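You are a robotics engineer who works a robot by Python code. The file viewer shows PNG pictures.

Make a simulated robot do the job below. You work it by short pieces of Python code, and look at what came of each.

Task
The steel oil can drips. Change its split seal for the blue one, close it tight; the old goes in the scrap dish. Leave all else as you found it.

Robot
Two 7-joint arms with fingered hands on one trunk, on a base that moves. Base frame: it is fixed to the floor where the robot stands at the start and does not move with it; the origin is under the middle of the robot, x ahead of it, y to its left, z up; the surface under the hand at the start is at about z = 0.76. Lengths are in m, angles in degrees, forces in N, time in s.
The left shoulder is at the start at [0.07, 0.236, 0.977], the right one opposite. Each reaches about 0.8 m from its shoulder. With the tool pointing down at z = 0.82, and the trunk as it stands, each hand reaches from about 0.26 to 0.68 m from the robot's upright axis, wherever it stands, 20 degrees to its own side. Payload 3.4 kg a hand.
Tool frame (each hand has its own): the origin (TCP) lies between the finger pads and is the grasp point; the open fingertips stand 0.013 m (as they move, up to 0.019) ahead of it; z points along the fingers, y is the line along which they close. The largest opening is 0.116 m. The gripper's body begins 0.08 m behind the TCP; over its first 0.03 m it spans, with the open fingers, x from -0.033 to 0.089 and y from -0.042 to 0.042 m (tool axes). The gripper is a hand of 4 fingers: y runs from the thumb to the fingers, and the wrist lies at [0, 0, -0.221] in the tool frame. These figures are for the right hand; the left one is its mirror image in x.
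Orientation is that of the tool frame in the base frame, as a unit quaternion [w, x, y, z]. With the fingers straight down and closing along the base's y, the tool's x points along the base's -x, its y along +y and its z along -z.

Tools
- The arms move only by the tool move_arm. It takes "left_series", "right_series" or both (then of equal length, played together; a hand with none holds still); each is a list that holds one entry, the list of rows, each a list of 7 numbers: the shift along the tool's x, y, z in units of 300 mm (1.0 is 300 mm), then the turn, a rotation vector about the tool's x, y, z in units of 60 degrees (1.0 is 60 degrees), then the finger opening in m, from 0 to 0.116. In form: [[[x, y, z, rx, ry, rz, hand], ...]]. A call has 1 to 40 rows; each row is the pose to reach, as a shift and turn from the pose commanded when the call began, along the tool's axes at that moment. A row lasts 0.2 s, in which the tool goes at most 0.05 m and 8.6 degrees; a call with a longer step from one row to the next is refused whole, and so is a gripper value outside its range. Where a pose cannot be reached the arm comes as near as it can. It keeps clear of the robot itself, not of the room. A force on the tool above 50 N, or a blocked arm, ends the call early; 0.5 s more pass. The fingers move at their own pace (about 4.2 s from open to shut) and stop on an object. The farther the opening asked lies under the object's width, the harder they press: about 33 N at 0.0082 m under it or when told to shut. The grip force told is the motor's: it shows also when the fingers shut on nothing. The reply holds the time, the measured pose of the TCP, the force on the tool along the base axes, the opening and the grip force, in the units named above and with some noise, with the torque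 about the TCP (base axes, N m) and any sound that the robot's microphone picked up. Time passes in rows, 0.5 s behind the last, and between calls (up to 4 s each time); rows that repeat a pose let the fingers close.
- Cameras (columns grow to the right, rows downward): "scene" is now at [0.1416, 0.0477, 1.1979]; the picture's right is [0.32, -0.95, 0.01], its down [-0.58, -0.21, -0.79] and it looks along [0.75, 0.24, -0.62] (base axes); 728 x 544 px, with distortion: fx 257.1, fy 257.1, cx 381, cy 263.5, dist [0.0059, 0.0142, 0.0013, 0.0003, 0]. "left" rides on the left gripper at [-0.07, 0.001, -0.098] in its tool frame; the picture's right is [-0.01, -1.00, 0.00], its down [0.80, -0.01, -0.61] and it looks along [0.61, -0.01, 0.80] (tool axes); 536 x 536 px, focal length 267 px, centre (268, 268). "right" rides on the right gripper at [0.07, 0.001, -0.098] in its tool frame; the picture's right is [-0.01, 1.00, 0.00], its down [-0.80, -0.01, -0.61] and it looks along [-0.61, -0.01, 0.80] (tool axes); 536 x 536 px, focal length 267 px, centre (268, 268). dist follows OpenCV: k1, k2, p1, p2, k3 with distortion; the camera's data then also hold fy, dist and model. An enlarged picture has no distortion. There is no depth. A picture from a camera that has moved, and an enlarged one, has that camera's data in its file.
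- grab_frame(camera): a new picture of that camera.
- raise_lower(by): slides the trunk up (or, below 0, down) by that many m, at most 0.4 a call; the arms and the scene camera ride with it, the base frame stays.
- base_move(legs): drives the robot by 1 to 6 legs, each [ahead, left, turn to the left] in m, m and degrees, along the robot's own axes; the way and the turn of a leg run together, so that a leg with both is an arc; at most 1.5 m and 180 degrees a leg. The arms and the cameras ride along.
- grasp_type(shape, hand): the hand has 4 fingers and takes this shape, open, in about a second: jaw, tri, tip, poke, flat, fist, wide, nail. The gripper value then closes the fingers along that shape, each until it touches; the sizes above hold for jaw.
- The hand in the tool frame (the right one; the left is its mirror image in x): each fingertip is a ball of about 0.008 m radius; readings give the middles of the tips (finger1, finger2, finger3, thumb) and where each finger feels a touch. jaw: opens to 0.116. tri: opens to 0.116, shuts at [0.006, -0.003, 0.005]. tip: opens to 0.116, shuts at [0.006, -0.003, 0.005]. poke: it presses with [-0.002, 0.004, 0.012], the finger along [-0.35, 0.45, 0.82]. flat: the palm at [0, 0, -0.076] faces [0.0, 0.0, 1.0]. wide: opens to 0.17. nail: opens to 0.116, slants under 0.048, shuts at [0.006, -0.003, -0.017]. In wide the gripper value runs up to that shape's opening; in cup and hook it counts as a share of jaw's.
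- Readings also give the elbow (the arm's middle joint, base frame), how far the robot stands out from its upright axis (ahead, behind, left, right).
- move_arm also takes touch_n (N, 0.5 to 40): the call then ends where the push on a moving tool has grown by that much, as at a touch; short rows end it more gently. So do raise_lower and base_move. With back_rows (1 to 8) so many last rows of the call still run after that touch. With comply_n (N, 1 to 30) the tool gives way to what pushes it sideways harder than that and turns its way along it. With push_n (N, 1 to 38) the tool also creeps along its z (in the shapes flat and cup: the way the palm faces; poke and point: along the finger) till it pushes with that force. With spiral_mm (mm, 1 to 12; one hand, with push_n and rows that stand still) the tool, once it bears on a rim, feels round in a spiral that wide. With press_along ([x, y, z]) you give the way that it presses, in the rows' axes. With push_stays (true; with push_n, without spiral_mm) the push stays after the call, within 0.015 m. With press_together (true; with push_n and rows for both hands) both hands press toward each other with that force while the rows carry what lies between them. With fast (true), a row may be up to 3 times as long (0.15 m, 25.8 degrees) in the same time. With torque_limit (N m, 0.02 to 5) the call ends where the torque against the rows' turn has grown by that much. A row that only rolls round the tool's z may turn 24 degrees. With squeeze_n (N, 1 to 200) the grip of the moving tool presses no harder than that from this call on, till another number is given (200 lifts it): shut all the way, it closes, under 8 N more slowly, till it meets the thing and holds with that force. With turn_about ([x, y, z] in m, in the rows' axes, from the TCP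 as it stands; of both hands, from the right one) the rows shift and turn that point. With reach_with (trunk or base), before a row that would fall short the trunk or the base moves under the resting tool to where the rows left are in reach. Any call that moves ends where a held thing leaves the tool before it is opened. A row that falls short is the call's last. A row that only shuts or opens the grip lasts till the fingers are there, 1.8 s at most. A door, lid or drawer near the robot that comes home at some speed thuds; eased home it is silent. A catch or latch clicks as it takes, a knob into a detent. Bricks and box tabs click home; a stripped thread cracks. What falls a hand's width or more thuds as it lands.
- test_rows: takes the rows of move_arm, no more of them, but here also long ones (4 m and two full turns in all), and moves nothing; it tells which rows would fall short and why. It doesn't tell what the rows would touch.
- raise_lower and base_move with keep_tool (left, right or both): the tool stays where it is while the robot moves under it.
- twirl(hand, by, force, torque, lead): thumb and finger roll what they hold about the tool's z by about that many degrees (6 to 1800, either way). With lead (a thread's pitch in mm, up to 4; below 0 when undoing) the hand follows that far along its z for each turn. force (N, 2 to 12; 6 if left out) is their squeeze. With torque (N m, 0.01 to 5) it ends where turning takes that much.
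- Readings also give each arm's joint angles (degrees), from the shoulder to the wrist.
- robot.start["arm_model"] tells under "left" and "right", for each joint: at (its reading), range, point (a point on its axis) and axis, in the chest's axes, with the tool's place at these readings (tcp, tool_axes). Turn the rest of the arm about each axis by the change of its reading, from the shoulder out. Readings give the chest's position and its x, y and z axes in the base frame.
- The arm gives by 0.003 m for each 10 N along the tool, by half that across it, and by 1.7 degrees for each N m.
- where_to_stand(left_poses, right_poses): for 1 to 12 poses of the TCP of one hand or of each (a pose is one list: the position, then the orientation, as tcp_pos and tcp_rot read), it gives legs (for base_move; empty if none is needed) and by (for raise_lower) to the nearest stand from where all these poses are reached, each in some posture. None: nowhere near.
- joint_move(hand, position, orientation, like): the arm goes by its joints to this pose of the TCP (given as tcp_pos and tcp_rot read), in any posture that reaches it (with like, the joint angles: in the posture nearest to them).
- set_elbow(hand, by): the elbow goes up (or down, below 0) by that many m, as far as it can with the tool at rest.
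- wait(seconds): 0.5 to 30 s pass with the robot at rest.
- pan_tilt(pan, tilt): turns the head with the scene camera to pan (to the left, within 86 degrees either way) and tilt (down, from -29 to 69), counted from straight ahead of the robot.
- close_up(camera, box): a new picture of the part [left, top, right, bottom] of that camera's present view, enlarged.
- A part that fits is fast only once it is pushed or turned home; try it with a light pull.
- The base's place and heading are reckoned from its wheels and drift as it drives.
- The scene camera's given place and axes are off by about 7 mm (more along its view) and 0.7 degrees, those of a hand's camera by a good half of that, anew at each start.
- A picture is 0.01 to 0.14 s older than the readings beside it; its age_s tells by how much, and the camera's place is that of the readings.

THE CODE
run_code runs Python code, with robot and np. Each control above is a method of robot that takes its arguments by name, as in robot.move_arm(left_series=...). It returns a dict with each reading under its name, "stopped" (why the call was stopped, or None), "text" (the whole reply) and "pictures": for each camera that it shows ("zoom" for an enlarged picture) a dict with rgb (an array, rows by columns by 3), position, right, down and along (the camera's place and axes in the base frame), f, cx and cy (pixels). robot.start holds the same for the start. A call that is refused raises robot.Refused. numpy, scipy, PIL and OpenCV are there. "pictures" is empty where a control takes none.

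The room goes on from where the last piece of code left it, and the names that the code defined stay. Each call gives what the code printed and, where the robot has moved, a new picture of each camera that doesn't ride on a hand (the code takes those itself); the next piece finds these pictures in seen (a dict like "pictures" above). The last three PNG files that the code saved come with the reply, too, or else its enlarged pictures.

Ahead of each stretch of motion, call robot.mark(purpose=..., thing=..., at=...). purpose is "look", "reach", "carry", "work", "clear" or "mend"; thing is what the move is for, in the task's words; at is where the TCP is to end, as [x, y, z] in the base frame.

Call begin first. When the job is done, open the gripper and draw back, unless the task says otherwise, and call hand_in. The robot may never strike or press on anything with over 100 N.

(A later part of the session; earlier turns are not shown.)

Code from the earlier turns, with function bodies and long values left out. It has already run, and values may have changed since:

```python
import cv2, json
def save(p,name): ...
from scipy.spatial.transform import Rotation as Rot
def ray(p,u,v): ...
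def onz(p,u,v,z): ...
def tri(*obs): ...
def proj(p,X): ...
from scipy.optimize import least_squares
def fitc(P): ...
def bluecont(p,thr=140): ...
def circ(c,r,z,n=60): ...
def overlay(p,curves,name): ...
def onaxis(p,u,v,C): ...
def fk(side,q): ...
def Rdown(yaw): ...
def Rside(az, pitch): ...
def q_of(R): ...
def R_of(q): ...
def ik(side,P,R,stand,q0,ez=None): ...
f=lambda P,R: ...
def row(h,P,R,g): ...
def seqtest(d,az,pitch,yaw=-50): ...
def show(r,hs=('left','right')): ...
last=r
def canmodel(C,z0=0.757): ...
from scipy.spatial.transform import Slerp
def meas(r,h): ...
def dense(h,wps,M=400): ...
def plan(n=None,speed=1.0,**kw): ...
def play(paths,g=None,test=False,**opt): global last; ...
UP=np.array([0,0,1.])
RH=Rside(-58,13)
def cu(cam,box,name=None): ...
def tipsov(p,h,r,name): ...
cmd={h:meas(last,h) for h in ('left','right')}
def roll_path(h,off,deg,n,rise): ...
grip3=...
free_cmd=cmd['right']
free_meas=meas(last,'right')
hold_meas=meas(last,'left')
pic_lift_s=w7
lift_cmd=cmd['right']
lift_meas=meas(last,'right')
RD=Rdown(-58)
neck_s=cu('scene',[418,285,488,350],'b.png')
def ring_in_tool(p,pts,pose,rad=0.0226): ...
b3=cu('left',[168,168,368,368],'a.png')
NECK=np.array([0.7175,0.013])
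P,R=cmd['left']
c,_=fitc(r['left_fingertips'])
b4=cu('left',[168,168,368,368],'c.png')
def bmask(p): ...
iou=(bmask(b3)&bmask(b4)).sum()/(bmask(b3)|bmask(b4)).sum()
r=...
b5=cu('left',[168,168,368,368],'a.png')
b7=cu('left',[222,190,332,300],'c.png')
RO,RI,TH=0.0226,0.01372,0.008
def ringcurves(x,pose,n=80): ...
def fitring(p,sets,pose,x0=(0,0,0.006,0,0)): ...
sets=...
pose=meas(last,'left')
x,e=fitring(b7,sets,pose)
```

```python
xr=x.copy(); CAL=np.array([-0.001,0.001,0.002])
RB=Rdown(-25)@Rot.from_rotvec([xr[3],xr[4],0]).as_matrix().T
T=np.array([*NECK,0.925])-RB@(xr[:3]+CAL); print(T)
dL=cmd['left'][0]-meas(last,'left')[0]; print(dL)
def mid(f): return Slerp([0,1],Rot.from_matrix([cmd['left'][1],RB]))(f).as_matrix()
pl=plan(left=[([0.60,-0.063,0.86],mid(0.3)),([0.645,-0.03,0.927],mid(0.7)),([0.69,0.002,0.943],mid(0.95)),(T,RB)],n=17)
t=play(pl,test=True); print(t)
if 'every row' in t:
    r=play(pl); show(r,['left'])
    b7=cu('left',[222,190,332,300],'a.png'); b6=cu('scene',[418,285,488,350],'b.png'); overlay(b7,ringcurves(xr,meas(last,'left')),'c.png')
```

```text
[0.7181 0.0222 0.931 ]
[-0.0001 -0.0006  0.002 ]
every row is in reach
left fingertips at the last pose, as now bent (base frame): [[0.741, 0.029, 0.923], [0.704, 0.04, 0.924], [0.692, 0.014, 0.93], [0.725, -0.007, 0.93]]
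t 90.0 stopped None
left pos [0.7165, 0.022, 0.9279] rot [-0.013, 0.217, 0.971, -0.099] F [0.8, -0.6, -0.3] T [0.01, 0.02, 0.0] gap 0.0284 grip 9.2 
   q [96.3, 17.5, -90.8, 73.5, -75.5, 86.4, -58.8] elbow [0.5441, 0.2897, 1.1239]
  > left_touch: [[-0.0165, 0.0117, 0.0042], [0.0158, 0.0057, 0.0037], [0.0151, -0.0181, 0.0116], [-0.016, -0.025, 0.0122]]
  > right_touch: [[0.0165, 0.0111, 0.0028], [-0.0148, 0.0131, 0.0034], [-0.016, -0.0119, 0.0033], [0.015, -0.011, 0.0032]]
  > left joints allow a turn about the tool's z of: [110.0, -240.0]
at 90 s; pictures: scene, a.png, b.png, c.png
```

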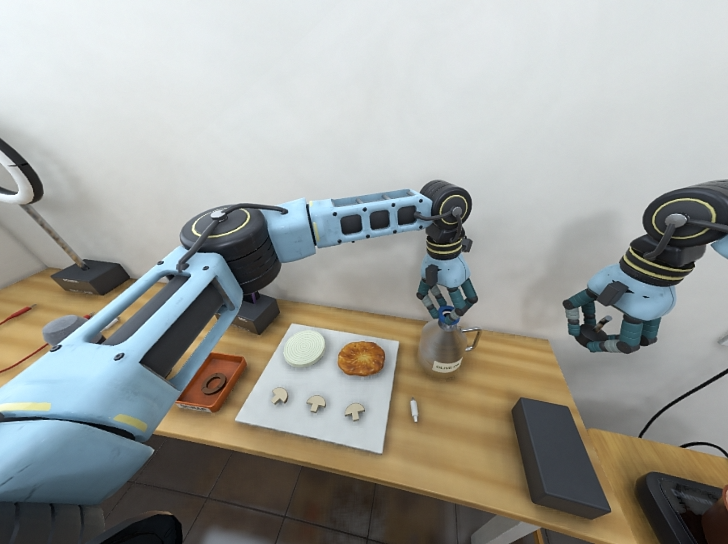

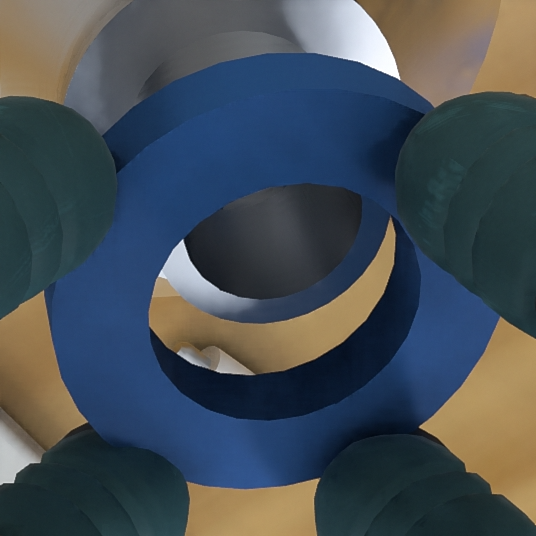

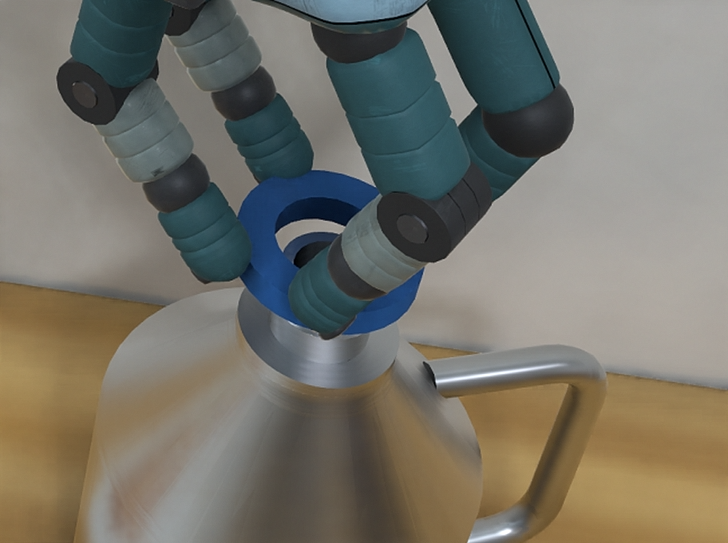

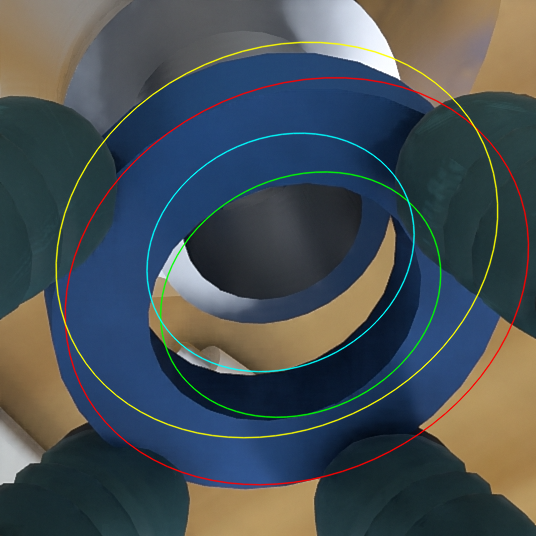

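```python
pose=meas(last,'left')
sets2=[[(u-2,v) for u,v in s_] for s_ in sets]
x2,e=fitring(b7,sets2,pose); rc_L=pose[0]+pose[1]@x2[:3]; nrm=(pose[1]@Rot.from_rotvec([x2[3],x2[4],0]).as_matrix())[:,2]; print('ring top (left cam)',rc_L,nrm,e)
no=[(160,272),(180,298),(210,316),(250,323),(290,319),(330,301),(362,271),(382,240),(390,216)]
ni=[(184,240),(195,268),(220,290),(255,299),(290,295),(325,277),(350,249),(361,220),(362,196)]
for z in (0.906,0.909,0.912): print(z,fitc([onz(b7,u,v,z) for u,v in no]),fitc([onz(b7,u,v,z) for u,v in ni]))
b8=cu('scene',[432,300,472,336],'a.png')
so=[(284,262),(296,240),(330,231),(365,241),(386,264),(389,285),(375,303),(345,309),(310,299),(290,281)]
print('neck scene',[fitc([onz(neck_s,u,v,z) for u,v in so]) for z in (0.905,0.908)])
print(neck_s['position'],b6['position'],b8['position'])
```

```text
ring top (left cam) [0.7137 0.0144 0.9226] [ 0.007  0.002 -1.   ] 0.16962476294398626
0.906 (array([0.7132, 0.0121, 0.0133]), 7.361817706647987e-05) (array([0.7129, 0.012 , 0.0098]), 2.6442438374676256e-05)
0.909 (array([0.7151, 0.0121, 0.0129]), 7.175442574833102e-05) (array([0.7148, 0.0119, 0.0096]), 2.5773009555059762e-05)
0.912 (array([0.717 , 0.012 , 0.0126]), 6.9890674430177e-05) (array([0.7167, 0.0119, 0.0093]), 2.510358073544668e-05)
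neck scene [(array([0.7198, 0.0149, 0.0127]), 0.0001716305959581653), (array([0.717 , 0.0151, 0.0126]), 0.00017038418640148373)]
[0.3376 0.0427 1.3181] [0.3394 0.0408 1.3182] [0.3394 0.0408 1.3182]
at 90 s; pictures: a.png
```

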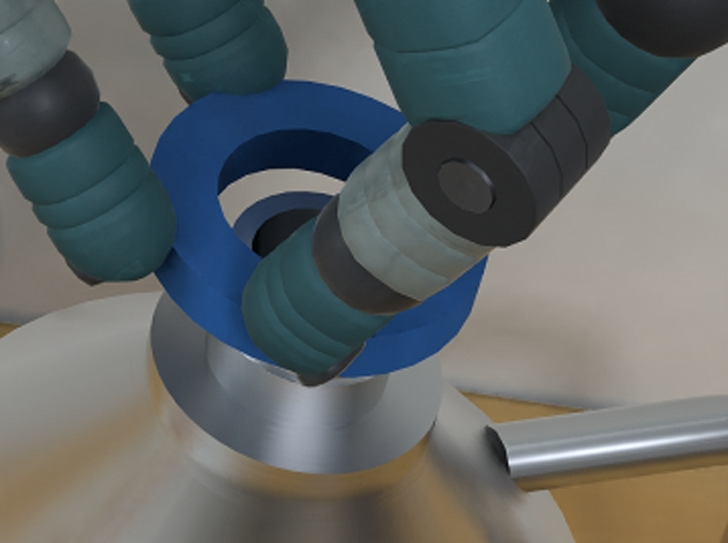

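```python
def shift(pa,pb,box,m=25):
    l,t,r_,b=box; A=cv2.cvtColor(pa['rgb'],cv2.COLOR_RGB2GRAY)[t:b,l:r_]; B_=cv2.cvtColor(pb['rgb'],cv2.COLOR_RGB2GRAY)[t-m:b+m,l-m:r_+m]
    res=cv2.matchTemplate(B_,A,cv2.TM_CCOEFF_NORMED); _,mx,_,loc=cv2.minMaxLoc(res); return np.array(loc)-m,mx
print(shift(neck_s,b6,(420,335,630,420)),shift(neck_s,b6,(240,350,400,420)))
d_=shift(neck_s,b6,(240,350,400,420))[0]
nc,_=fitc([onz(b6,u+d_[0],v+d_[1],0.908) for u,v in so]); nS=np.array([nc[0],nc[1],0.908])
setsS=[[(151,165),(165,125),(200,99),(290,81),(340,88),(400,113),(188,262),(225,295)],[(218,185),(228,153),(258,134),(295,129),(335,135),(372,152),(232,228),(260,255)],[(158,276),(195,320),(240,351),(345,377),(385,374),(425,359),(460,330)],[(230,186),(260,171),(300,169),(340,180)]]
pS=(nS+[0,0,0.014],Rdown(0)); xS,e=fitring(b8,setsS,pS,(0,0,0,0,0)); rS=pS[0]+pS[1]@xS[:3]; print('ring scene',rS,np.degrees(xS[3:]),e,'neck',nS)
nL=np.array([0.715,0.012,0.909])
N3=tri((b6,*proj(b6,nS)[0]),(b7,*proj(b7,nL)[0])); R3=tri((b6,*proj(b6,rS)[0]),(b7,*proj(b7,rc_L)[0])); print(N3,R3,N3[0]-R3[0])
```

```text
(array([-5,  1]), 0.9884170889854431) (array([-5,  2]), 0.8205466866493225)
ring scene [0.7169 0.0169 0.919 ] [-1.6654  1.045 ] 0.155663743429729 neck [0.7168 0.0149 0.908 ]
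(array([0.7154, 0.0135, 0.9095]), [0.0015, 0.0015]) (array([0.7137, 0.0157, 0.9224]), [0.0013, 0.0013]) [ 0.0017 -0.0022 -0.013 ]
at 90 s; pictures: none, as the robot has not moved
```

```python
P,R=cmd['left']; dd=np.array([0.0015,-0.0022,-0.003])
r=play({'left':[(P+dd*0.6,R),(P+dd,R)]}); show(r,['left'])
b9=cu('left',[222,190,332,300],'a.png'); b10=cu('scene',[432,300,472,336],'b.png')
pose=meas(last,'left'); x2,e=fitring(b9,sets2,pose); rc=pose[0]+pose[1]@x2[:3]; print(rc)
overlay(b9,[circ(rc,0.0129,rc[2]-0.010),circ(rc,0.0096,rc[2]-0.010)]+ringcurves(x2,pose)[:2],'c.png')
```

```text
t 91.1 stopped None
left pos [0.7187, 0.0206, 0.9248] rot [-0.012, 0.217, 0.971, -0.099] F [0.4, -0.2, -0.2] T [0.01, 0.01, 0.02] gap 0.0284 grip 9.0 
   q [96.0, 16.9, -90.9, 72.8, -75.7, 86.2, -59.1] elbow [0.5425, 0.2865, 1.1238]
  > left_touch: [[-0.0173, 0.0112, 0.0042], [0.0158, 0.0059, 0.0043], [0.0143, -0.0184, 0.0105], [-0.0153, -0.0238, 0.0119]]
  > right_touch: [[0.0154, 0.0117, 0.0033], [-0.0149, 0.0125, 0.0038], [-0.0155, -0.0122, 0.0034], [0.0152, -0.0115, 0.004]]
  > left joints allow a turn about the tool's z of: [110.0, -240.0]
[0.7148 0.0116 0.9211]
at 91 s; pictures: scene, a.png, b.png, c.png
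```

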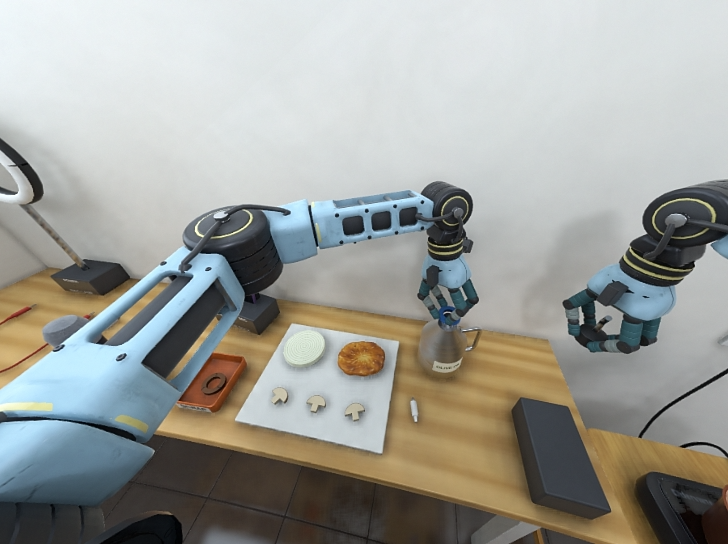

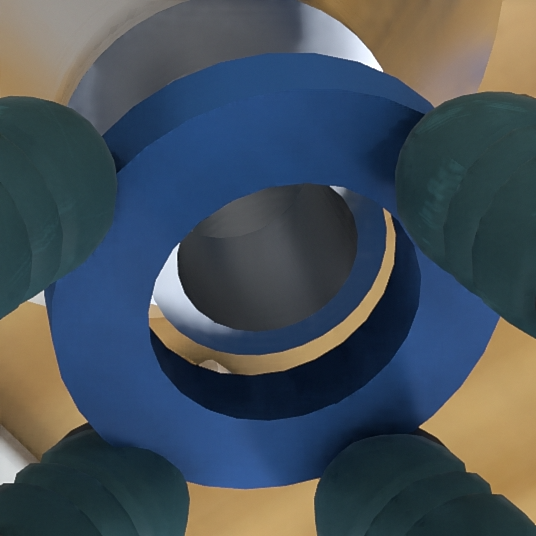

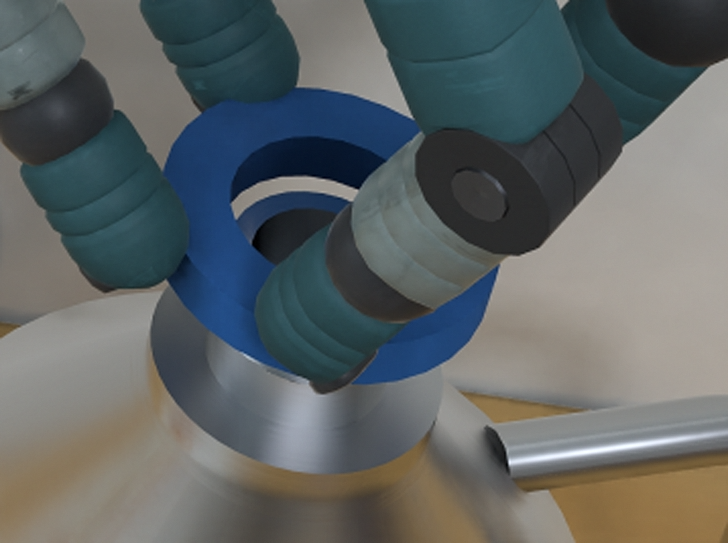

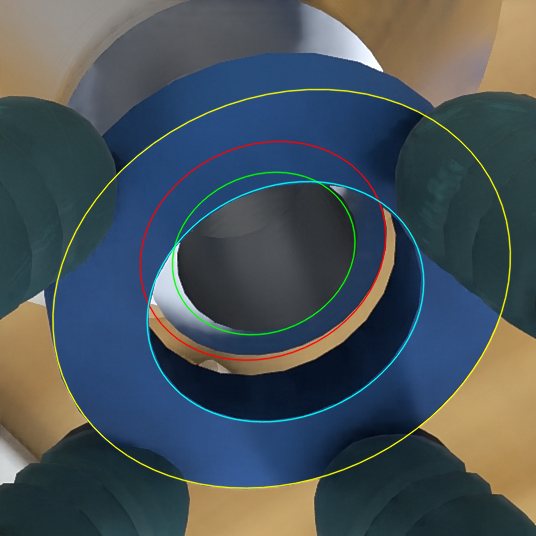

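```python
P,R=cmd['left']
r=play({'left':[(P-UP*z,R) for z in (0.002,0.004,0.007,0.010,0.013,0.016,0.019,0.021,0.0225,0.0235)]},touch_n=2); show(r,['left'])
b9=cu('left',[222,190,332,300],'a.png'); b10=cu('scene',[432,300,472,336],'b.png')
```

```text
t 93.9 stopped stopped in row 10 (left hand): the force on the tool changed by as much as was asked; the commanded pose now lies on the row's line, as far along as the tool got
left pos [0.7183, 0.0198, 0.9041] rot [-0.013, 0.217, 0.971, -0.099] F [0.4, 0.3, 0.3] T [0.02, 0.01, 0.02] gap 0.0284 grip 9.0 
   q [94.0, 17.2, -91.9, 73.4, -77.0, 84.1, -59.1] elbow [0.5438, 0.2842, 1.1134]
  > left_touch: [[-0.017, 0.0121, 0.0039], [0.0145, 0.0066, 0.0038], [0.0152, -0.0183, 0.0105], [-0.0146, -0.0239, 0.0119]]
  > right_touch: [[0.016, 0.0123, 0.0039], [-0.015, 0.013, 0.003], [-0.0159, -0.012, 0.004], [0.0152, -0.0117, 0.0028]]
  > left joints allow a turn about the tool's z of: [110.0, -250.0]
  > stopped in row 10 (left hand): the force on the tool changed by as much as was asked; the commanded pose now lies on the row's line, as far along as the tool got
at 94 s; pictures: scene, a.png, b.png
```

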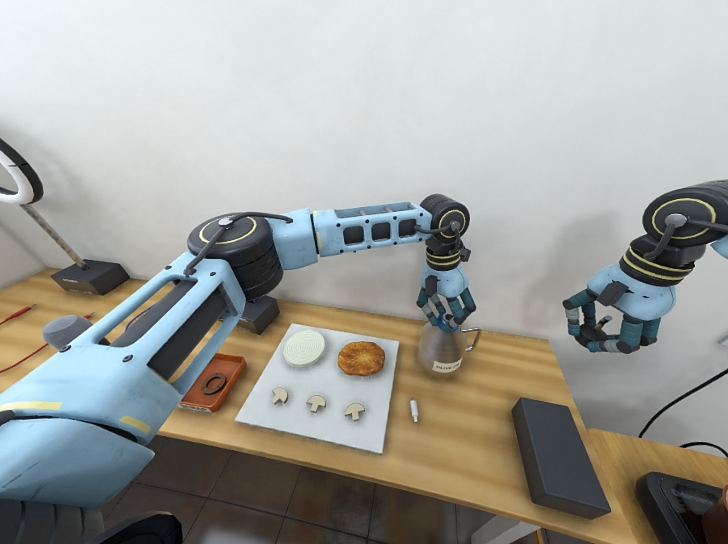

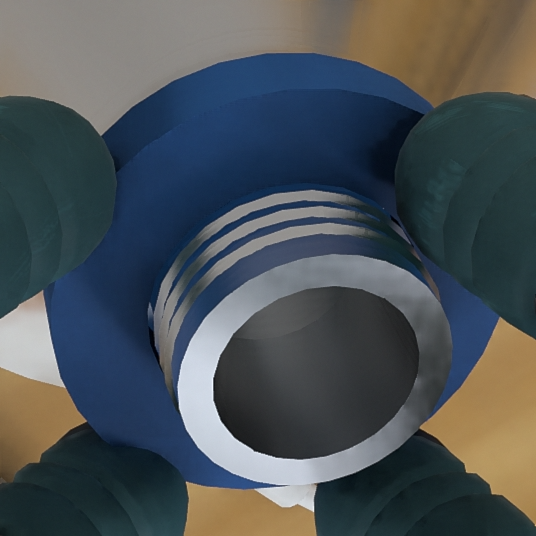

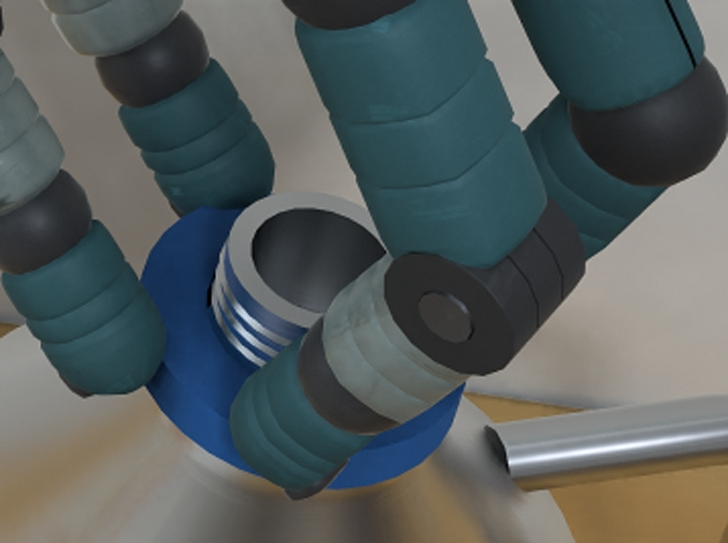

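```python
prof=np.array([[0,0.908],[0.013,0.908],[0.013,0.896],[0.0226,0.896],[0.0226,0.888],[0.02,0.883],[0.0505,0.845],[0.0505,0.76]])
def dcan(X):
    q=np.stack([np.linalg.norm(X[:,:2]-[0.7175,0.0125],axis=1),X[:,2]],1); D=[]
    for a,b in zip(prof[:-1],prof[1:]):
        t=np.clip((q-a)@(b-a)/((b-a)@(b-a)),0,1); D.append(np.linalg.norm(q-a-np.outer(t,b-a),axis=1))
    return np.min(D,0)
def handpts(g):
    o=[]
    for sx in (-1,1):
        for sy in (-1,1):
            a=np.array([sx*.019,sy*(g/2+.008),.005]);b=np.array([sx*.019,sy*(0.052+g*0.15),-.043]);c=np.array([sx*.019,sy*.03,-.088])
            o+=[a+(b-a)*t for t in np.linspace(0,1,6)]+[b+(c-b)*t for t in np.linspace(0,1,6)]
    return np.array(o+[[0,0,-.085],[-.025,0,-.085],[.025,0,-.085],[-.065,0,-.092]])
robot.mark(purpose='clear',thing='blue seal',at=list(cmd['left'][0]))
r=play({'left':[cmd['left']]},g={'left':0.116}); g0=r['left_finger_gap']; print(g0)
HP=np.array([0.7172,0.0122,0.8152])
Rm=Slerp([0,1],Rot.from_matrix([cmd['left'][1],RH]))(0.62).as_matrix()
pl=plan(left=[([0.7175,0.013,0.888],Rm),(HP+0.03*UP,RH)],n=16)['left']
print([round(float(dcan(P+handpts(min(.116,g0+.005*i))@R.T).min()-0.009),3) for i,(P,R) in enumerate(pl)])
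pr=plan(right=[lift_cmd],n=11)['right']; pr=[cmd['right']]*7+pr; pl=pl+[pl[-1]]*2
t=play({'left':pl,'right':pr},test=True); print(t)
b10=cu('scene',[418,285,488,350],'b.png')
```

```text
0.1159
[0.033, 0.031, 0.028, 0.025, 0.021, 0.018, 0.016, 0.013, 0.011, 0.01, 0.007, 0.005, 0.005, 0.005, 0.006, 0.006]
every row is in reach
left fingertips at the last pose, as now bent (base frame): [[0.778, 0.04, 0.862], [0.774, 0.047, 0.825], [0.661, -0.023, 0.826], [0.666, -0.03, 0.862]]
right fingertips at the last pose, as now bent (base frame): [[0.72, -0.014, 0.952], [0.695, 0.015, 0.952], [0.72, 0.035, 0.951], [0.743, 0.006, 0.951]]
at 96 s; pictures: scene, b.png
```

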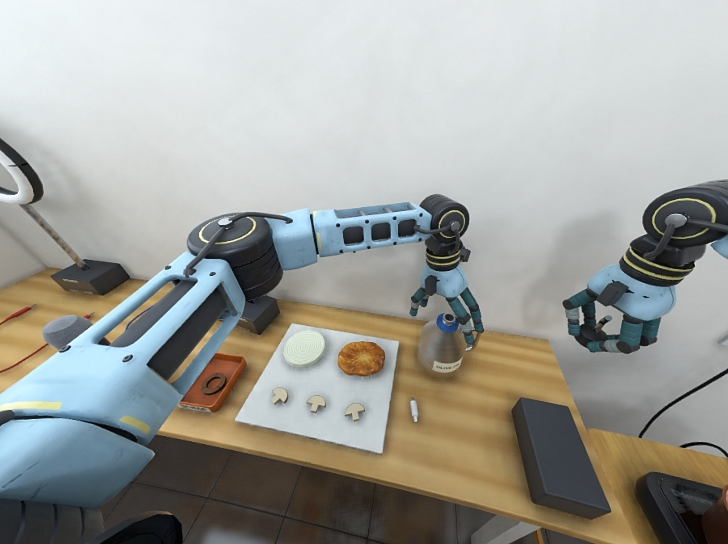

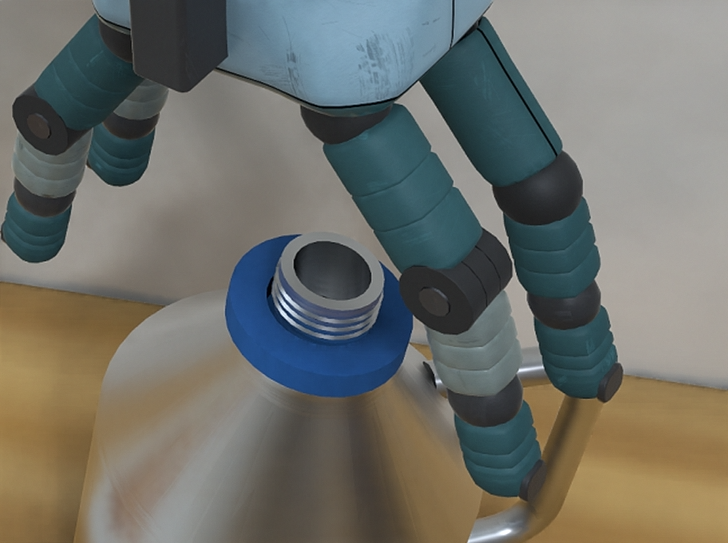

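```python
pl=plan(left=[([0.715,0.017,0.895],Rm),(HP+0.045*UP-0.010*RH[:,2],RH),(HP,RH)],n=20)['left']
print([round(float(dcan(P+handpts(.116)@R.T).min()-0.009),3) for i,(P,R) in enumerate(pl)])
pr=plan(right=[lift_cmd],n=11)['right']; pr=[cmd['right']]*9+pr
t=play({'left':pl,'right':pr},test=True); print(t)
if 'every row' in t:
    robot.mark(purpose='reach',thing='steel oil can',at=list(HP))
    r=play({'left':pl,'right':pr}); show(r); print(hold_meas[0],lift_meas[0])
    w8=robot.grab_frame(camera='left')['pictures']['left']; save(w8,'c.png')
    w6=cu('right',[150,100,386,336],'a.png'); w7=cu('scene',[418,280,488,345],'b.png')
```

```text
[0.033, 0.032, 0.03, 0.027, 0.025, 0.023, 0.021, 0.02, 0.018, 0.017, 0.016, 0.015, 0.014, 0.012, 0.01, 0.008, 0.007, 0.006, 0.006, 0.006]
every row is in reach
left fingertips at the last pose, as now bent (base frame): [[0.778, 0.04, 0.832], [0.774, 0.047, 0.795], [0.661, -0.023, 0.796], [0.666, -0.03, 0.832]]
right fingertips at the last pose, as now bent (base frame): [[0.72, -0.014, 0.952], [0.695, 0.015, 0.952], [0.72, 0.035, 0.951], [0.743, 0.006, 0.951]]
t 100.5 stopped None
left pos [0.7166, 0.0129, 0.8146] rot [0.545, 0.378, 0.685, -0.303] F [0.9, 0.8, 0.4] T [0.01, -0.01, 0.0] gap 0.1159 grip 0.1 
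   q [46.4, 47.0, -79.8, 102.1, -147.3, -1.9, -66.6] elbow [0.4259, 0.4147, 0.9546]
right pos [0.7194, 0.012, 0.9554] rot [0.0, 0.903, -0.43, 0.0] F [0.0, 0.6, -0.6] T [-0.01, -0.01, 0.0] gap 0.0199 grip 21.8 
   q [107.9, 7.0, -102.5, 66.8, -69.1, 87.4, 18.3] elbow [0.54, -0.2397, 1.1731]
  > right_touch: [[0.0156, 0.0119, 0.0029], [-0.0153, 0.0134, 0.0025], [-0.0163, -0.0117, 0.0039], [0.0149, -0.0119, 0.0034]]
  > left joints allow a turn about the tool's z of: [120.0, -280.0]
  > right joints allow a turn about the tool's z of: [160.0, -190.0]
[0.717  0.0118 0.8153] [0.7201 0.0126 0.9561]
at 101 s; pictures: scene, c.png, a.png, b.png
```

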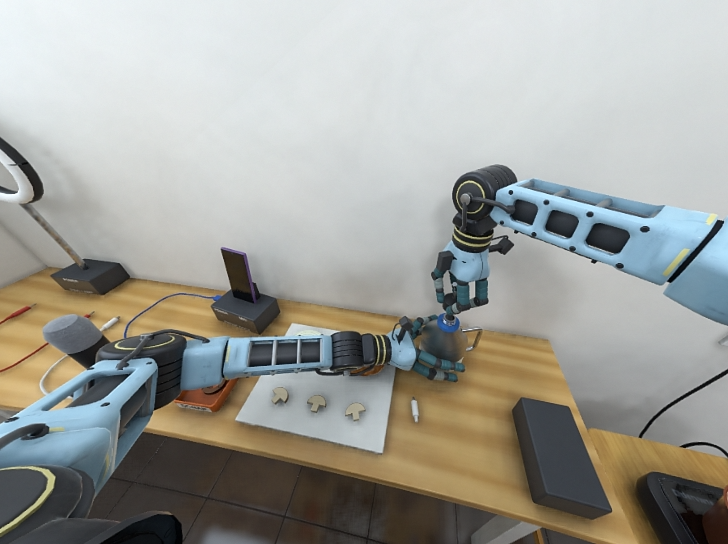

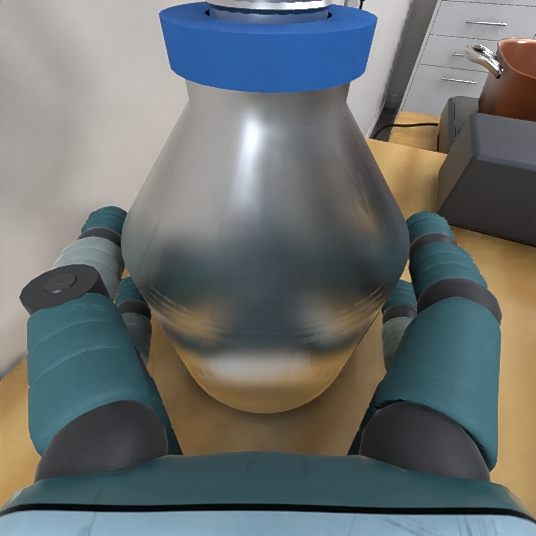

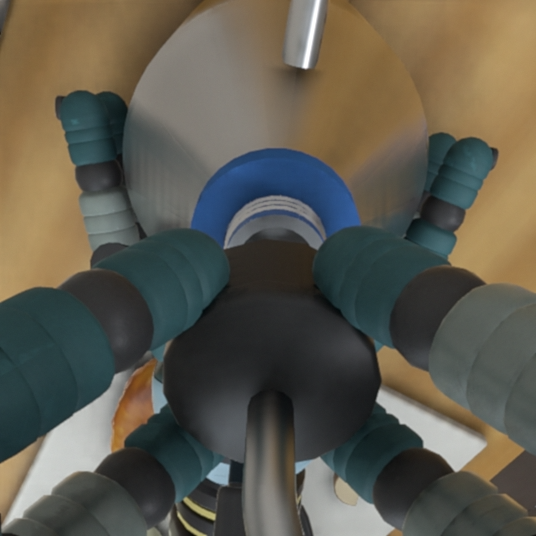

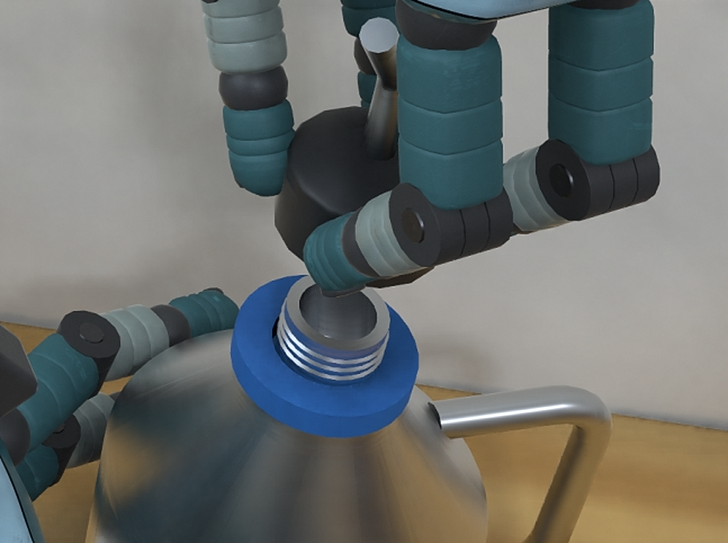

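```python
r=play({'left':[cmd['left']]*2},g={'left':0.085},squeeze_n=33); show(r,['left'])
w7=cu('scene',[418,280,488,345]); sh_=shift(pic_lift_s,w7,(420,385,630,460)); print(sh_)
if np.abs(sh_[0]).max()<=5:
    P,R=free_cmd
    robot.mark(purpose='carry',thing='cap of the oil can',at=list(P-0.002*UP))
    r=play({'right':[(P+UP*z,R) for z in (0.028,0.023,0.018,0.013,0.009,0.006,0.003,0.001,-0.001,-0.0025,-0.0035)]},touch_n=4); show(r)
    print(free_meas[0],grip3[0][0])
w8=robot.grab_frame(camera='left')['pictures']['left']; save(w8,'c.png')
w6=cu('right',[150,150,386,386],'a.png'); w7=cu('scene',[418,280,488,345],'b.png')
```

```text
t 102.2 stopped None
left pos [0.7166, 0.0131, 0.8148] rot [0.545, 0.377, 0.686, -0.302] F [-0.8, 0.0, -0.1] T [0.02, 0.03, 0.07] gap 0.0958 grip 32.3 
   q [46.3, 47.0, -79.6, 102.3, -147.3, -1.4, -66.7] elbow [0.4259, 0.4147, 0.9546]
  > left_mean force: [-0.28, -0.24, 0.07]
  > left_touch: [[-0.0188, 0.0502, 0.0007], [0.0176, 0.0492, 0.0051], [0.019, -0.049, 0.0027], [-0.0183, -0.0495, -0.0038]]
  > right_mean force: [-0.09, 0.03, -0.35]
  > right_touch: [[0.0155, 0.0123, 0.003], [-0.0158, 0.0129, 0.0027], [-0.0161, -0.0113, 0.0044], [0.015, -0.0125, 0.003]]
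  > left joints allow a turn about the tool's z of: [120.0, -280.0]
(array([ 0, -1]), 0.9904465675354004)
t 105.1 stopped None
left pos [0.7166, 0.013, 0.8148] rot [0.544, 0.378, 0.685, -0.302] F [0.2, -1.3, -0.7] T [0.1, 0.04, 0.02] gap 0.0958 grip 32.5 
   q [46.5, 47.0, -79.8, 102.2, -147.3, -1.5, -66.6] elbow [0.4299, 0.4165, 0.9553]
right pos [0.719, 0.0111, 0.9186] rot [-0.002, 0.903, -0.43, 0.001] F [0.4, 2.4, 3.0] T [0.04, -0.01, 0.0] gap 0.0199 grip 21.7 
   q [104.9, 7.8, -104.3, 69.2, -71.3, 83.4, 19.3] elbow [0.5411, -0.2492, 1.1598]
  > left_touch: [[-0.0178, 0.0497, 0.0014], [0.0182, 0.0497, 0.005], [0.019, -0.0491, 0.0022], [-0.0175, -0.0483, -0.0041]]
  > right_touch: [[0.0151, 0.012, 0.0026], [-0.0147, 0.0124, 0.0027], [-0.0153, -0.0122, 0.0041], [0.0146, -0.0117, 0.0017]]
  > right joints allow a turn about the tool's z of: [160.0, -190.0]
[0.7189 0.0124 0.9226] [0.7198 0.01   0.919 ]
at 105 s; pictures: scene, c.png, a.png, b.png
```

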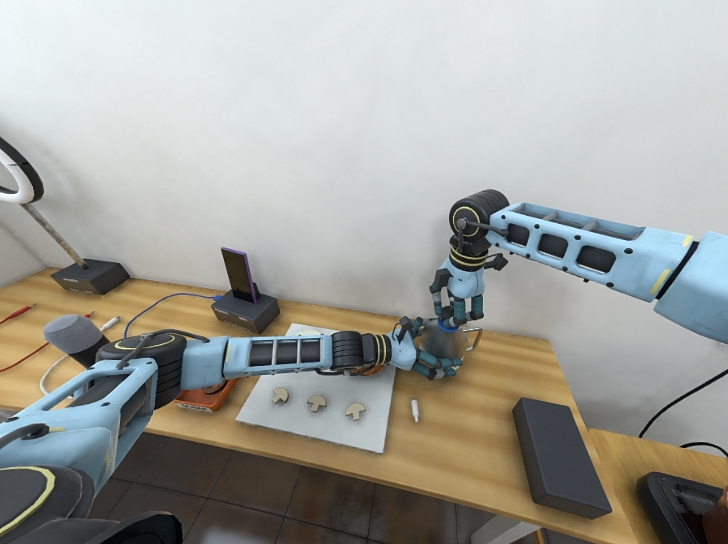

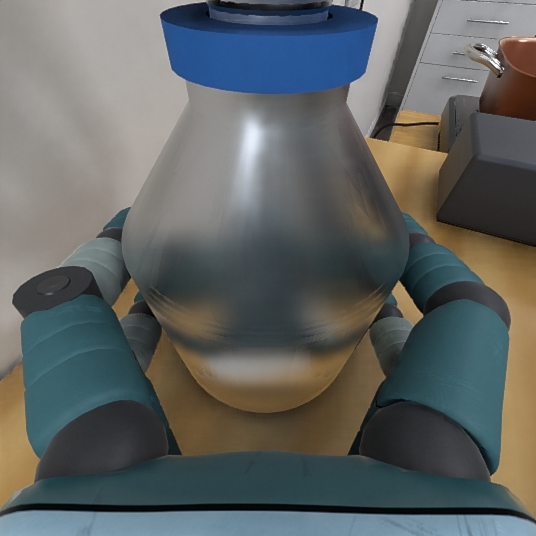

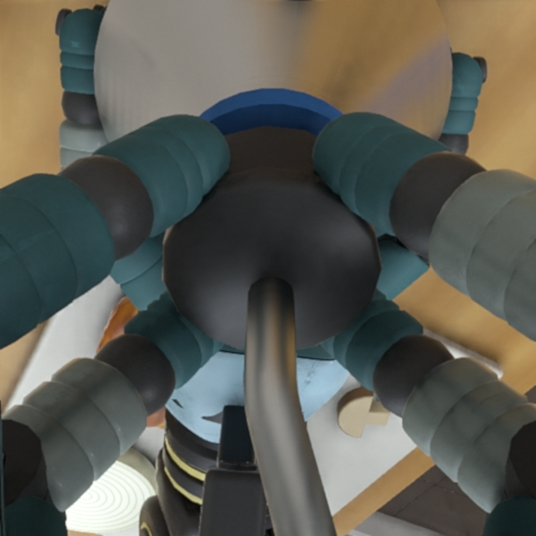

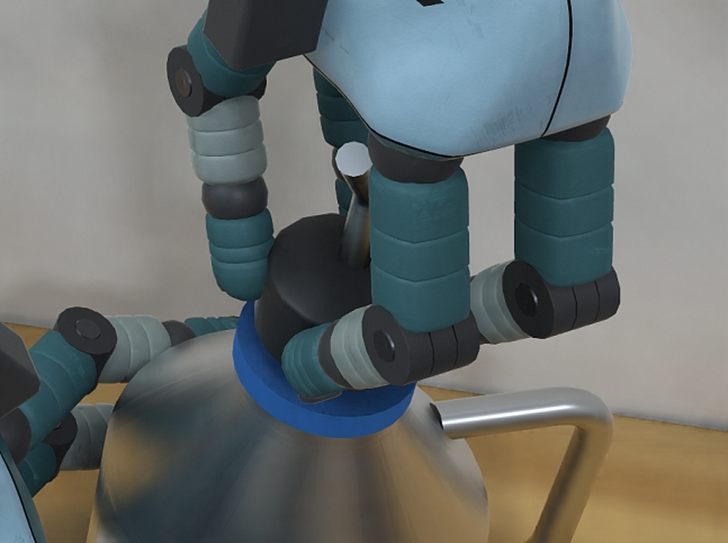

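```python
c,_=fitc(last['right_fingertips']); print(c); off=[c[0],c[1],0]
robot.mark(purpose='work',thing='cap of the oil can',at=list(cmd['right'][0]-0.006*UP))
pth=roll_path('right',off,-148,9,-0.0015); pth=[(P+np.array([0,0.0004,0]),R) for P,R in pth]
r=play({'right':pth},torque_limit=0.6); show(r); on=148
w8=robot.grab_frame(camera='left')['pictures']['left']; save(w8,'c.png'); hist2=[(on,meas(last,'right'),w8)]
w6=cu('right',[150,150,386,386],'a.png'); w7=cu('scene',[418,280,488,345],'b.png')
```

```text
[-0.0009  0.0007  0.0246]
t 107.7 stopped None
left pos [0.7161, 0.0129, 0.8148] rot [0.545, 0.378, 0.685, -0.302] F [-1.8, -0.7, 0.0] T [0.06, 0.05, 0.0] gap 0.0959 grip 33.6 
   q [46.7, 47.1, -80.0, 102.3, -147.3, -1.6, -66.6] elbow [0.4299, 0.4165, 0.9553]
right pos [0.7172, 0.0113, 0.9178] rot [0.0, 0.164, 0.986, 0.001] F [2.9, -1.8, 3.0] T [-0.04, -0.01, 0.01] gap 0.0201 grip 22.2 
   q [113.7, 4.3, -117.9, 69.6, -57.6, 75.8, 164.1] elbow [0.5298, -0.2312, 1.1942]
  > left_touch: [[-0.0186, 0.0501, 0.0011], [0.0173, 0.0505, 0.0054], [0.0184, -0.049, 0.0028], [-0.0176, -0.0491, -0.0042]]
  > right_touch: [[0.0152, 0.0121, 0.0028], [-0.015, 0.0135, 0.0032], [-0.0155, -0.0117, 0.0039], [0.0147, -0.0119, 0.0026]]
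  > right joints allow a turn about the tool's z of: [10.0, -340.0]
at 108 s; pictures: scene, c.png, a.png, b.png
```

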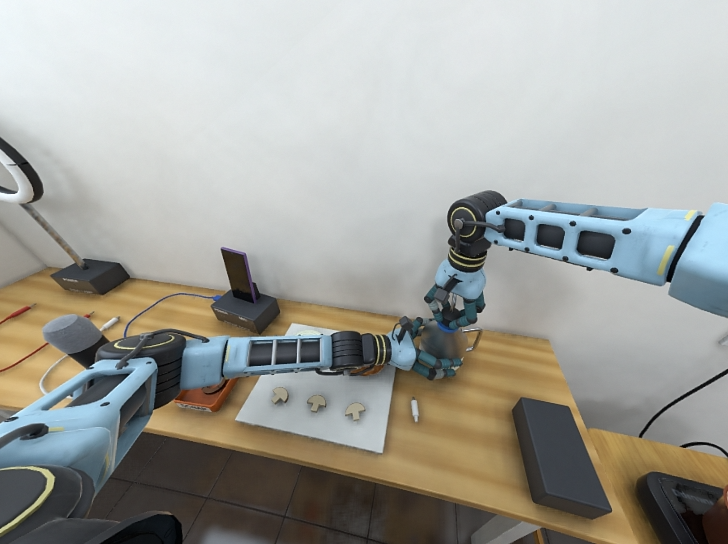

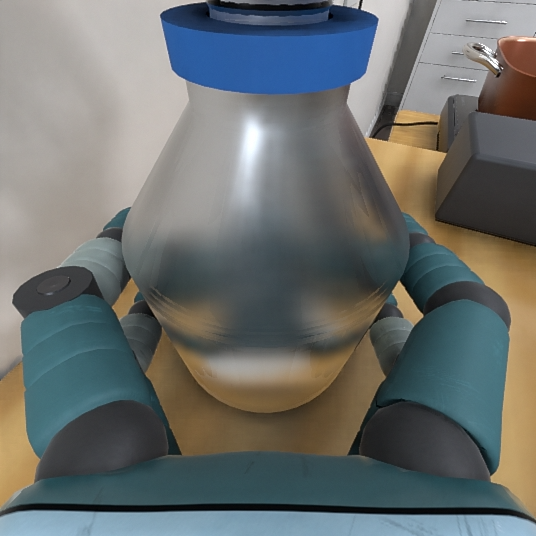

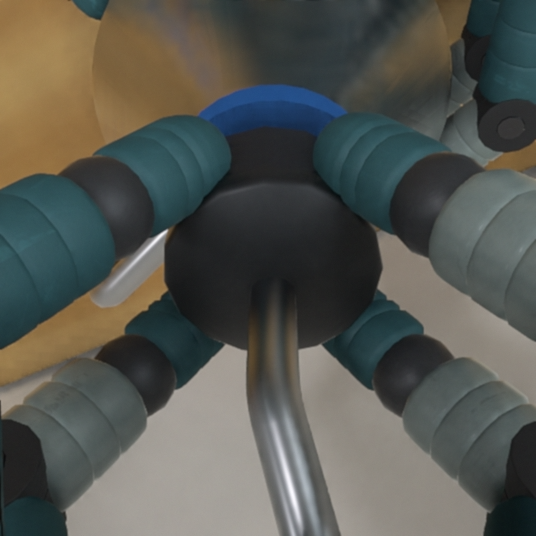

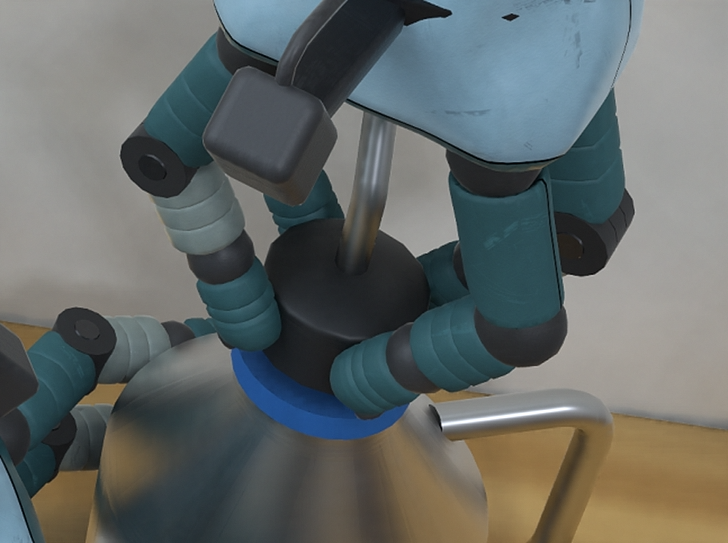

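```python
def regrip(deg,dP,sq):
    P,R=cmd['right']
    r=play({'right':[(P,R)]},g={'right':0.040}); print('gap',r['right_finger_gap'])
    if r['right_finger_gap']<0.035: return None
    pth=roll_path('right',[0,0,0],deg,15,0); pth=[(P+np.array(dP)*min(1,(i+1)/3),Rr) for i,(_,Rr) in enumerate(pth)]
    r=play({'right':pth+[pth[-1]]*2},g={'right':[0.040]*15+[0.0]*2},squeeze_n=sq); show(r,['right'])
    c,_=fitc(r['right_fingertips']); print(c)
    return c if r['stopped'] is None and c[2]<0.0262 else None
c=regrip(325,cmd['right'][1]@np.array(off)+[0.0003,-0.0002,0.002],22)
if c is not None:
    off=[c[0],c[1],0]
    r=play({'right':roll_path('right',off,-325,15,-0.0034)},torque_limit=0.6); show(r); on+=325
w8=robot.grab_frame(camera='left')['pictures']['left']; save(w8,'c.png'); hist2.append((on,meas(last,'right'),w8))
w6=cu('right',[150,150,386,386],'a.png'); w7=cu('scene',[418,280,488,345],'b.png')
```

```text
gap 0.0405
t 115.1 stopped None
right pos [0.7201, 0.0111, 0.9176] rot [0.002, 0.452, 0.892, 0.002] F [0.7, 0.8, 0.0] T [0.01, -0.01, 0.05] gap 0.0172 grip 15.5 
   q [97.7, 8.9, -93.6, 69.6, -81.8, 89.7, -155.8] elbow [0.5446, -0.2512, 1.1281]
  > left_mean force: [-1.18, -0.48, 0.3]
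  > left_touch: [[-0.0184, 0.0495, 0.0012], [0.0182, 0.0498, 0.0051], [0.0181, -0.0491, 0.0029], [-0.018, -0.0495, -0.0042]]
  > right_mean force: [-0.36, 0.07, -0.04]
  > right_touch: [[0.0147, 0.0127, 0.0043], [-0.0146, 0.0133, 0.0042], [-0.0154, -0.0122, 0.0049], [0.0154, -0.0111, 0.0043]]
  > right joints allow a turn about the tool's z of: [350.0, -10.0]
[0.0005 0.0006 0.0248]
t 118.8 stopped None
left pos [0.7167, 0.0131, 0.8147] rot [0.544, 0.378, 0.685, -0.303] F [-0.2, 0.6, 0.0] T [0.07, 0.01, -0.03] gap 0.0959 grip 32.8 
   q [46.8, 47.1, -80.1, 102.3, -147.2, -1.7, -66.5] elbow [0.4299, 0.4165, 0.9553]
right pos [0.7189, 0.0113, 0.9153] rot [-0.001, 0.165, 0.986, 0.004] F [0.6, 0.3, -1.2] T [-0.04, -0.01, 0.04] gap 0.018 grip 15.2 
   q [112.7, 4.7, -117.0, 69.5, -58.7, 75.9, 164.2] elbow [0.5319, -0.2358, 1.1897]
  > left_touch: [[-0.0189, 0.05, 0.001], [0.0186, 0.0503, 0.0051], [0.0193, -0.0495, 0.0035], [-0.0178, -0.0489, -0.0041]]
  > right_touch: [[0.0147, 0.0135, 0.0042], [-0.0147, 0.0114, 0.0037], [-0.0148, -0.0114, 0.0045], [0.0168, -0.0111, 0.0044]]
  > right joints allow a turn about the tool's z of: [10.0, -340.0]
at 119 s; pictures: scene, c.png, a.png, b.png
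```

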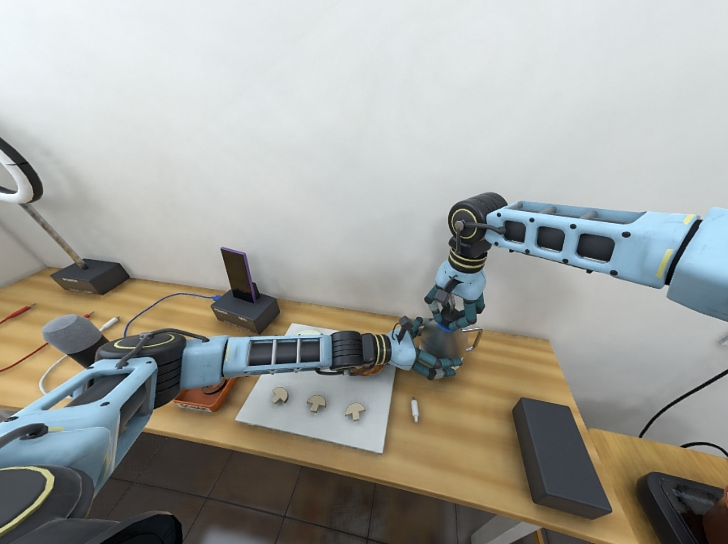

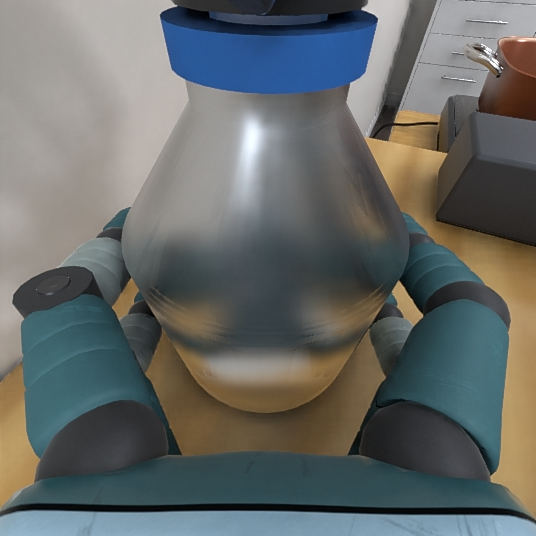

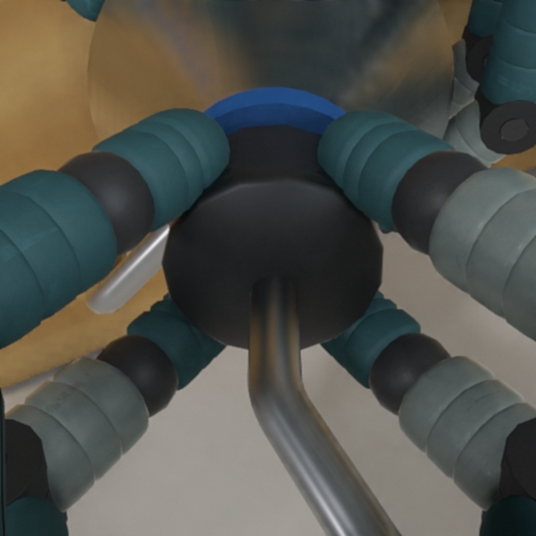

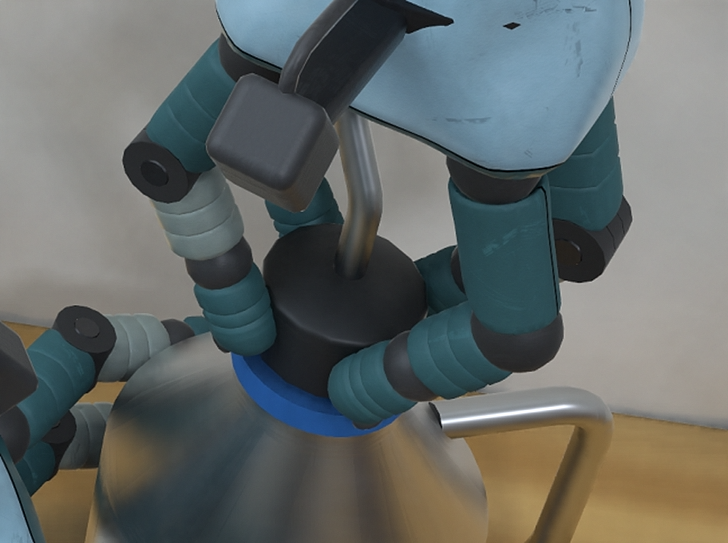

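```python
c=regrip(332,cmd['right'][1]@np.array(off)+[0.0,0.0,0.0005],33)
if c is not None:
    off=[c[0],c[1],0]
    P,R=cmd['right']; cc=P+R@np.array(off); R_g=meas(last,'right')[1]
    angs=np.cumsum([10,22,22,22,22,22,22,20,16,12,10,8]+[6]*4+[5]*19)
    pth=[]
    for a in angs:
        Rz=Rot.from_euler('z',-a,degrees=True).as_matrix(); pth.append((cc+Rz@(P-cc)-UP*0.0036*a/360,Rz@R))
    r=play({'right':pth},torque_limit=0.5); show(r)
    def turned(): 
        M=meas(last,'right')[1]@R_g.T; return (-np.degrees(np.arctan2(M[1,0],M[0,0])))%360
    print('turned',turned(),fitc(r['right_fingertips']),r['right_fingertips'])
w8=robot.grab_frame(camera='left')['pictures']['left']; save(w8,'c.png')
w6=cu('right',[150,150,386,386],'a.png'); w7=cu('scene',[418,280,488,345],'b.png')
```

```text
gap 0.0419
t 126.3 stopped None
right pos [0.7179, 0.0134, 0.9142] rot [0.002, 0.4, 0.917, 0.002] F [-0.1, 1.0, -2.0] T [0.02, -0.08, 0.02] gap 0.0188 grip 33.1 
   q [97.7, 8.8, -94.2, 69.8, -81.7, 89.1, -162.5] elbow [0.5465, -0.2505, 1.1296]
  > left_mean force: [-0.32, 0.14, 0.48]
  > left_touch: [[-0.0192, 0.0498, 0.0011], [0.0181, 0.0499, 0.0051], [0.0187, -0.0493, 0.0025], [-0.0183, -0.0493, -0.0033]]
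  > right_mean force: [0.44, 0.53, -0.42]
  > right_touch: [[0.0154, 0.0124, 0.0036], [-0.0152, 0.0131, 0.0031], [-0.0162, -0.0115, 0.0024], [0.016, -0.0098, 0.0031]]
  > right joints allow a turn about the tool's z of: [340.0, -10.0]
[-0.0008  0.0001  0.0247]
t 132.2 stopped stopped in row 26 (right hand): the torque grew by the amount asked; the commanded pose is now the measured one
left pos [0.717, 0.0122, 0.8142] rot [0.541, 0.385, 0.681, -0.309] F [2.6, 1.3, 0.6] T [0.02, 0.04, -0.31] gap 0.0955 grip 33.2 
   q [49.8, 47.4, -83.4, 101.7, -146.9, -3.4, -65.4] elbow [0.4344, 0.4148, 0.9635]
right pos [0.7172, 0.0117, 0.9131] rot [0.0, -0.317, 0.948, 0.002] F [-0.9, -1.4, -0.8] T [0.0, 0.03, 0.25] gap 0.0191 grip 32.7 
   q [108.9, 6.4, -111.4, 69.8, -64.8, 78.9, 110.4] elbow [0.5376, -0.2392, 1.1735]
  > left_touch: [[-0.0188, 0.0501, 0.0011], [0.0183, 0.05, 0.0058], [0.0189, -0.0487, 0.0036], [-0.0174, -0.049, -0.0032]]
  > right_touch: [[0.0159, 0.0109, 0.0033], [-0.0157, 0.0123, 0.0027], [-0.0151, -0.0115, 0.0023], [0.0159, -0.0109, 0.0029]]
  > right joints allow a turn about the tool's z of: [80.0, -280.0]
  > stopped in row 26 (right hand): the torque grew by the amount asked; the commanded pose is now the measured one
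turned 275.8871908457627 (array([-0.0009,  0.0001,  0.0244]), 0.00028553682040502795) [[0.019, 0.0137, 0.005], [-0.0192, 0.0166, 0.0039], [-0.0193, -0.0154, 0.0033], [0.0192, -0.0142, 0.0026]]
at 132 s; pictures: scene, c.png, a.png, b.png
```

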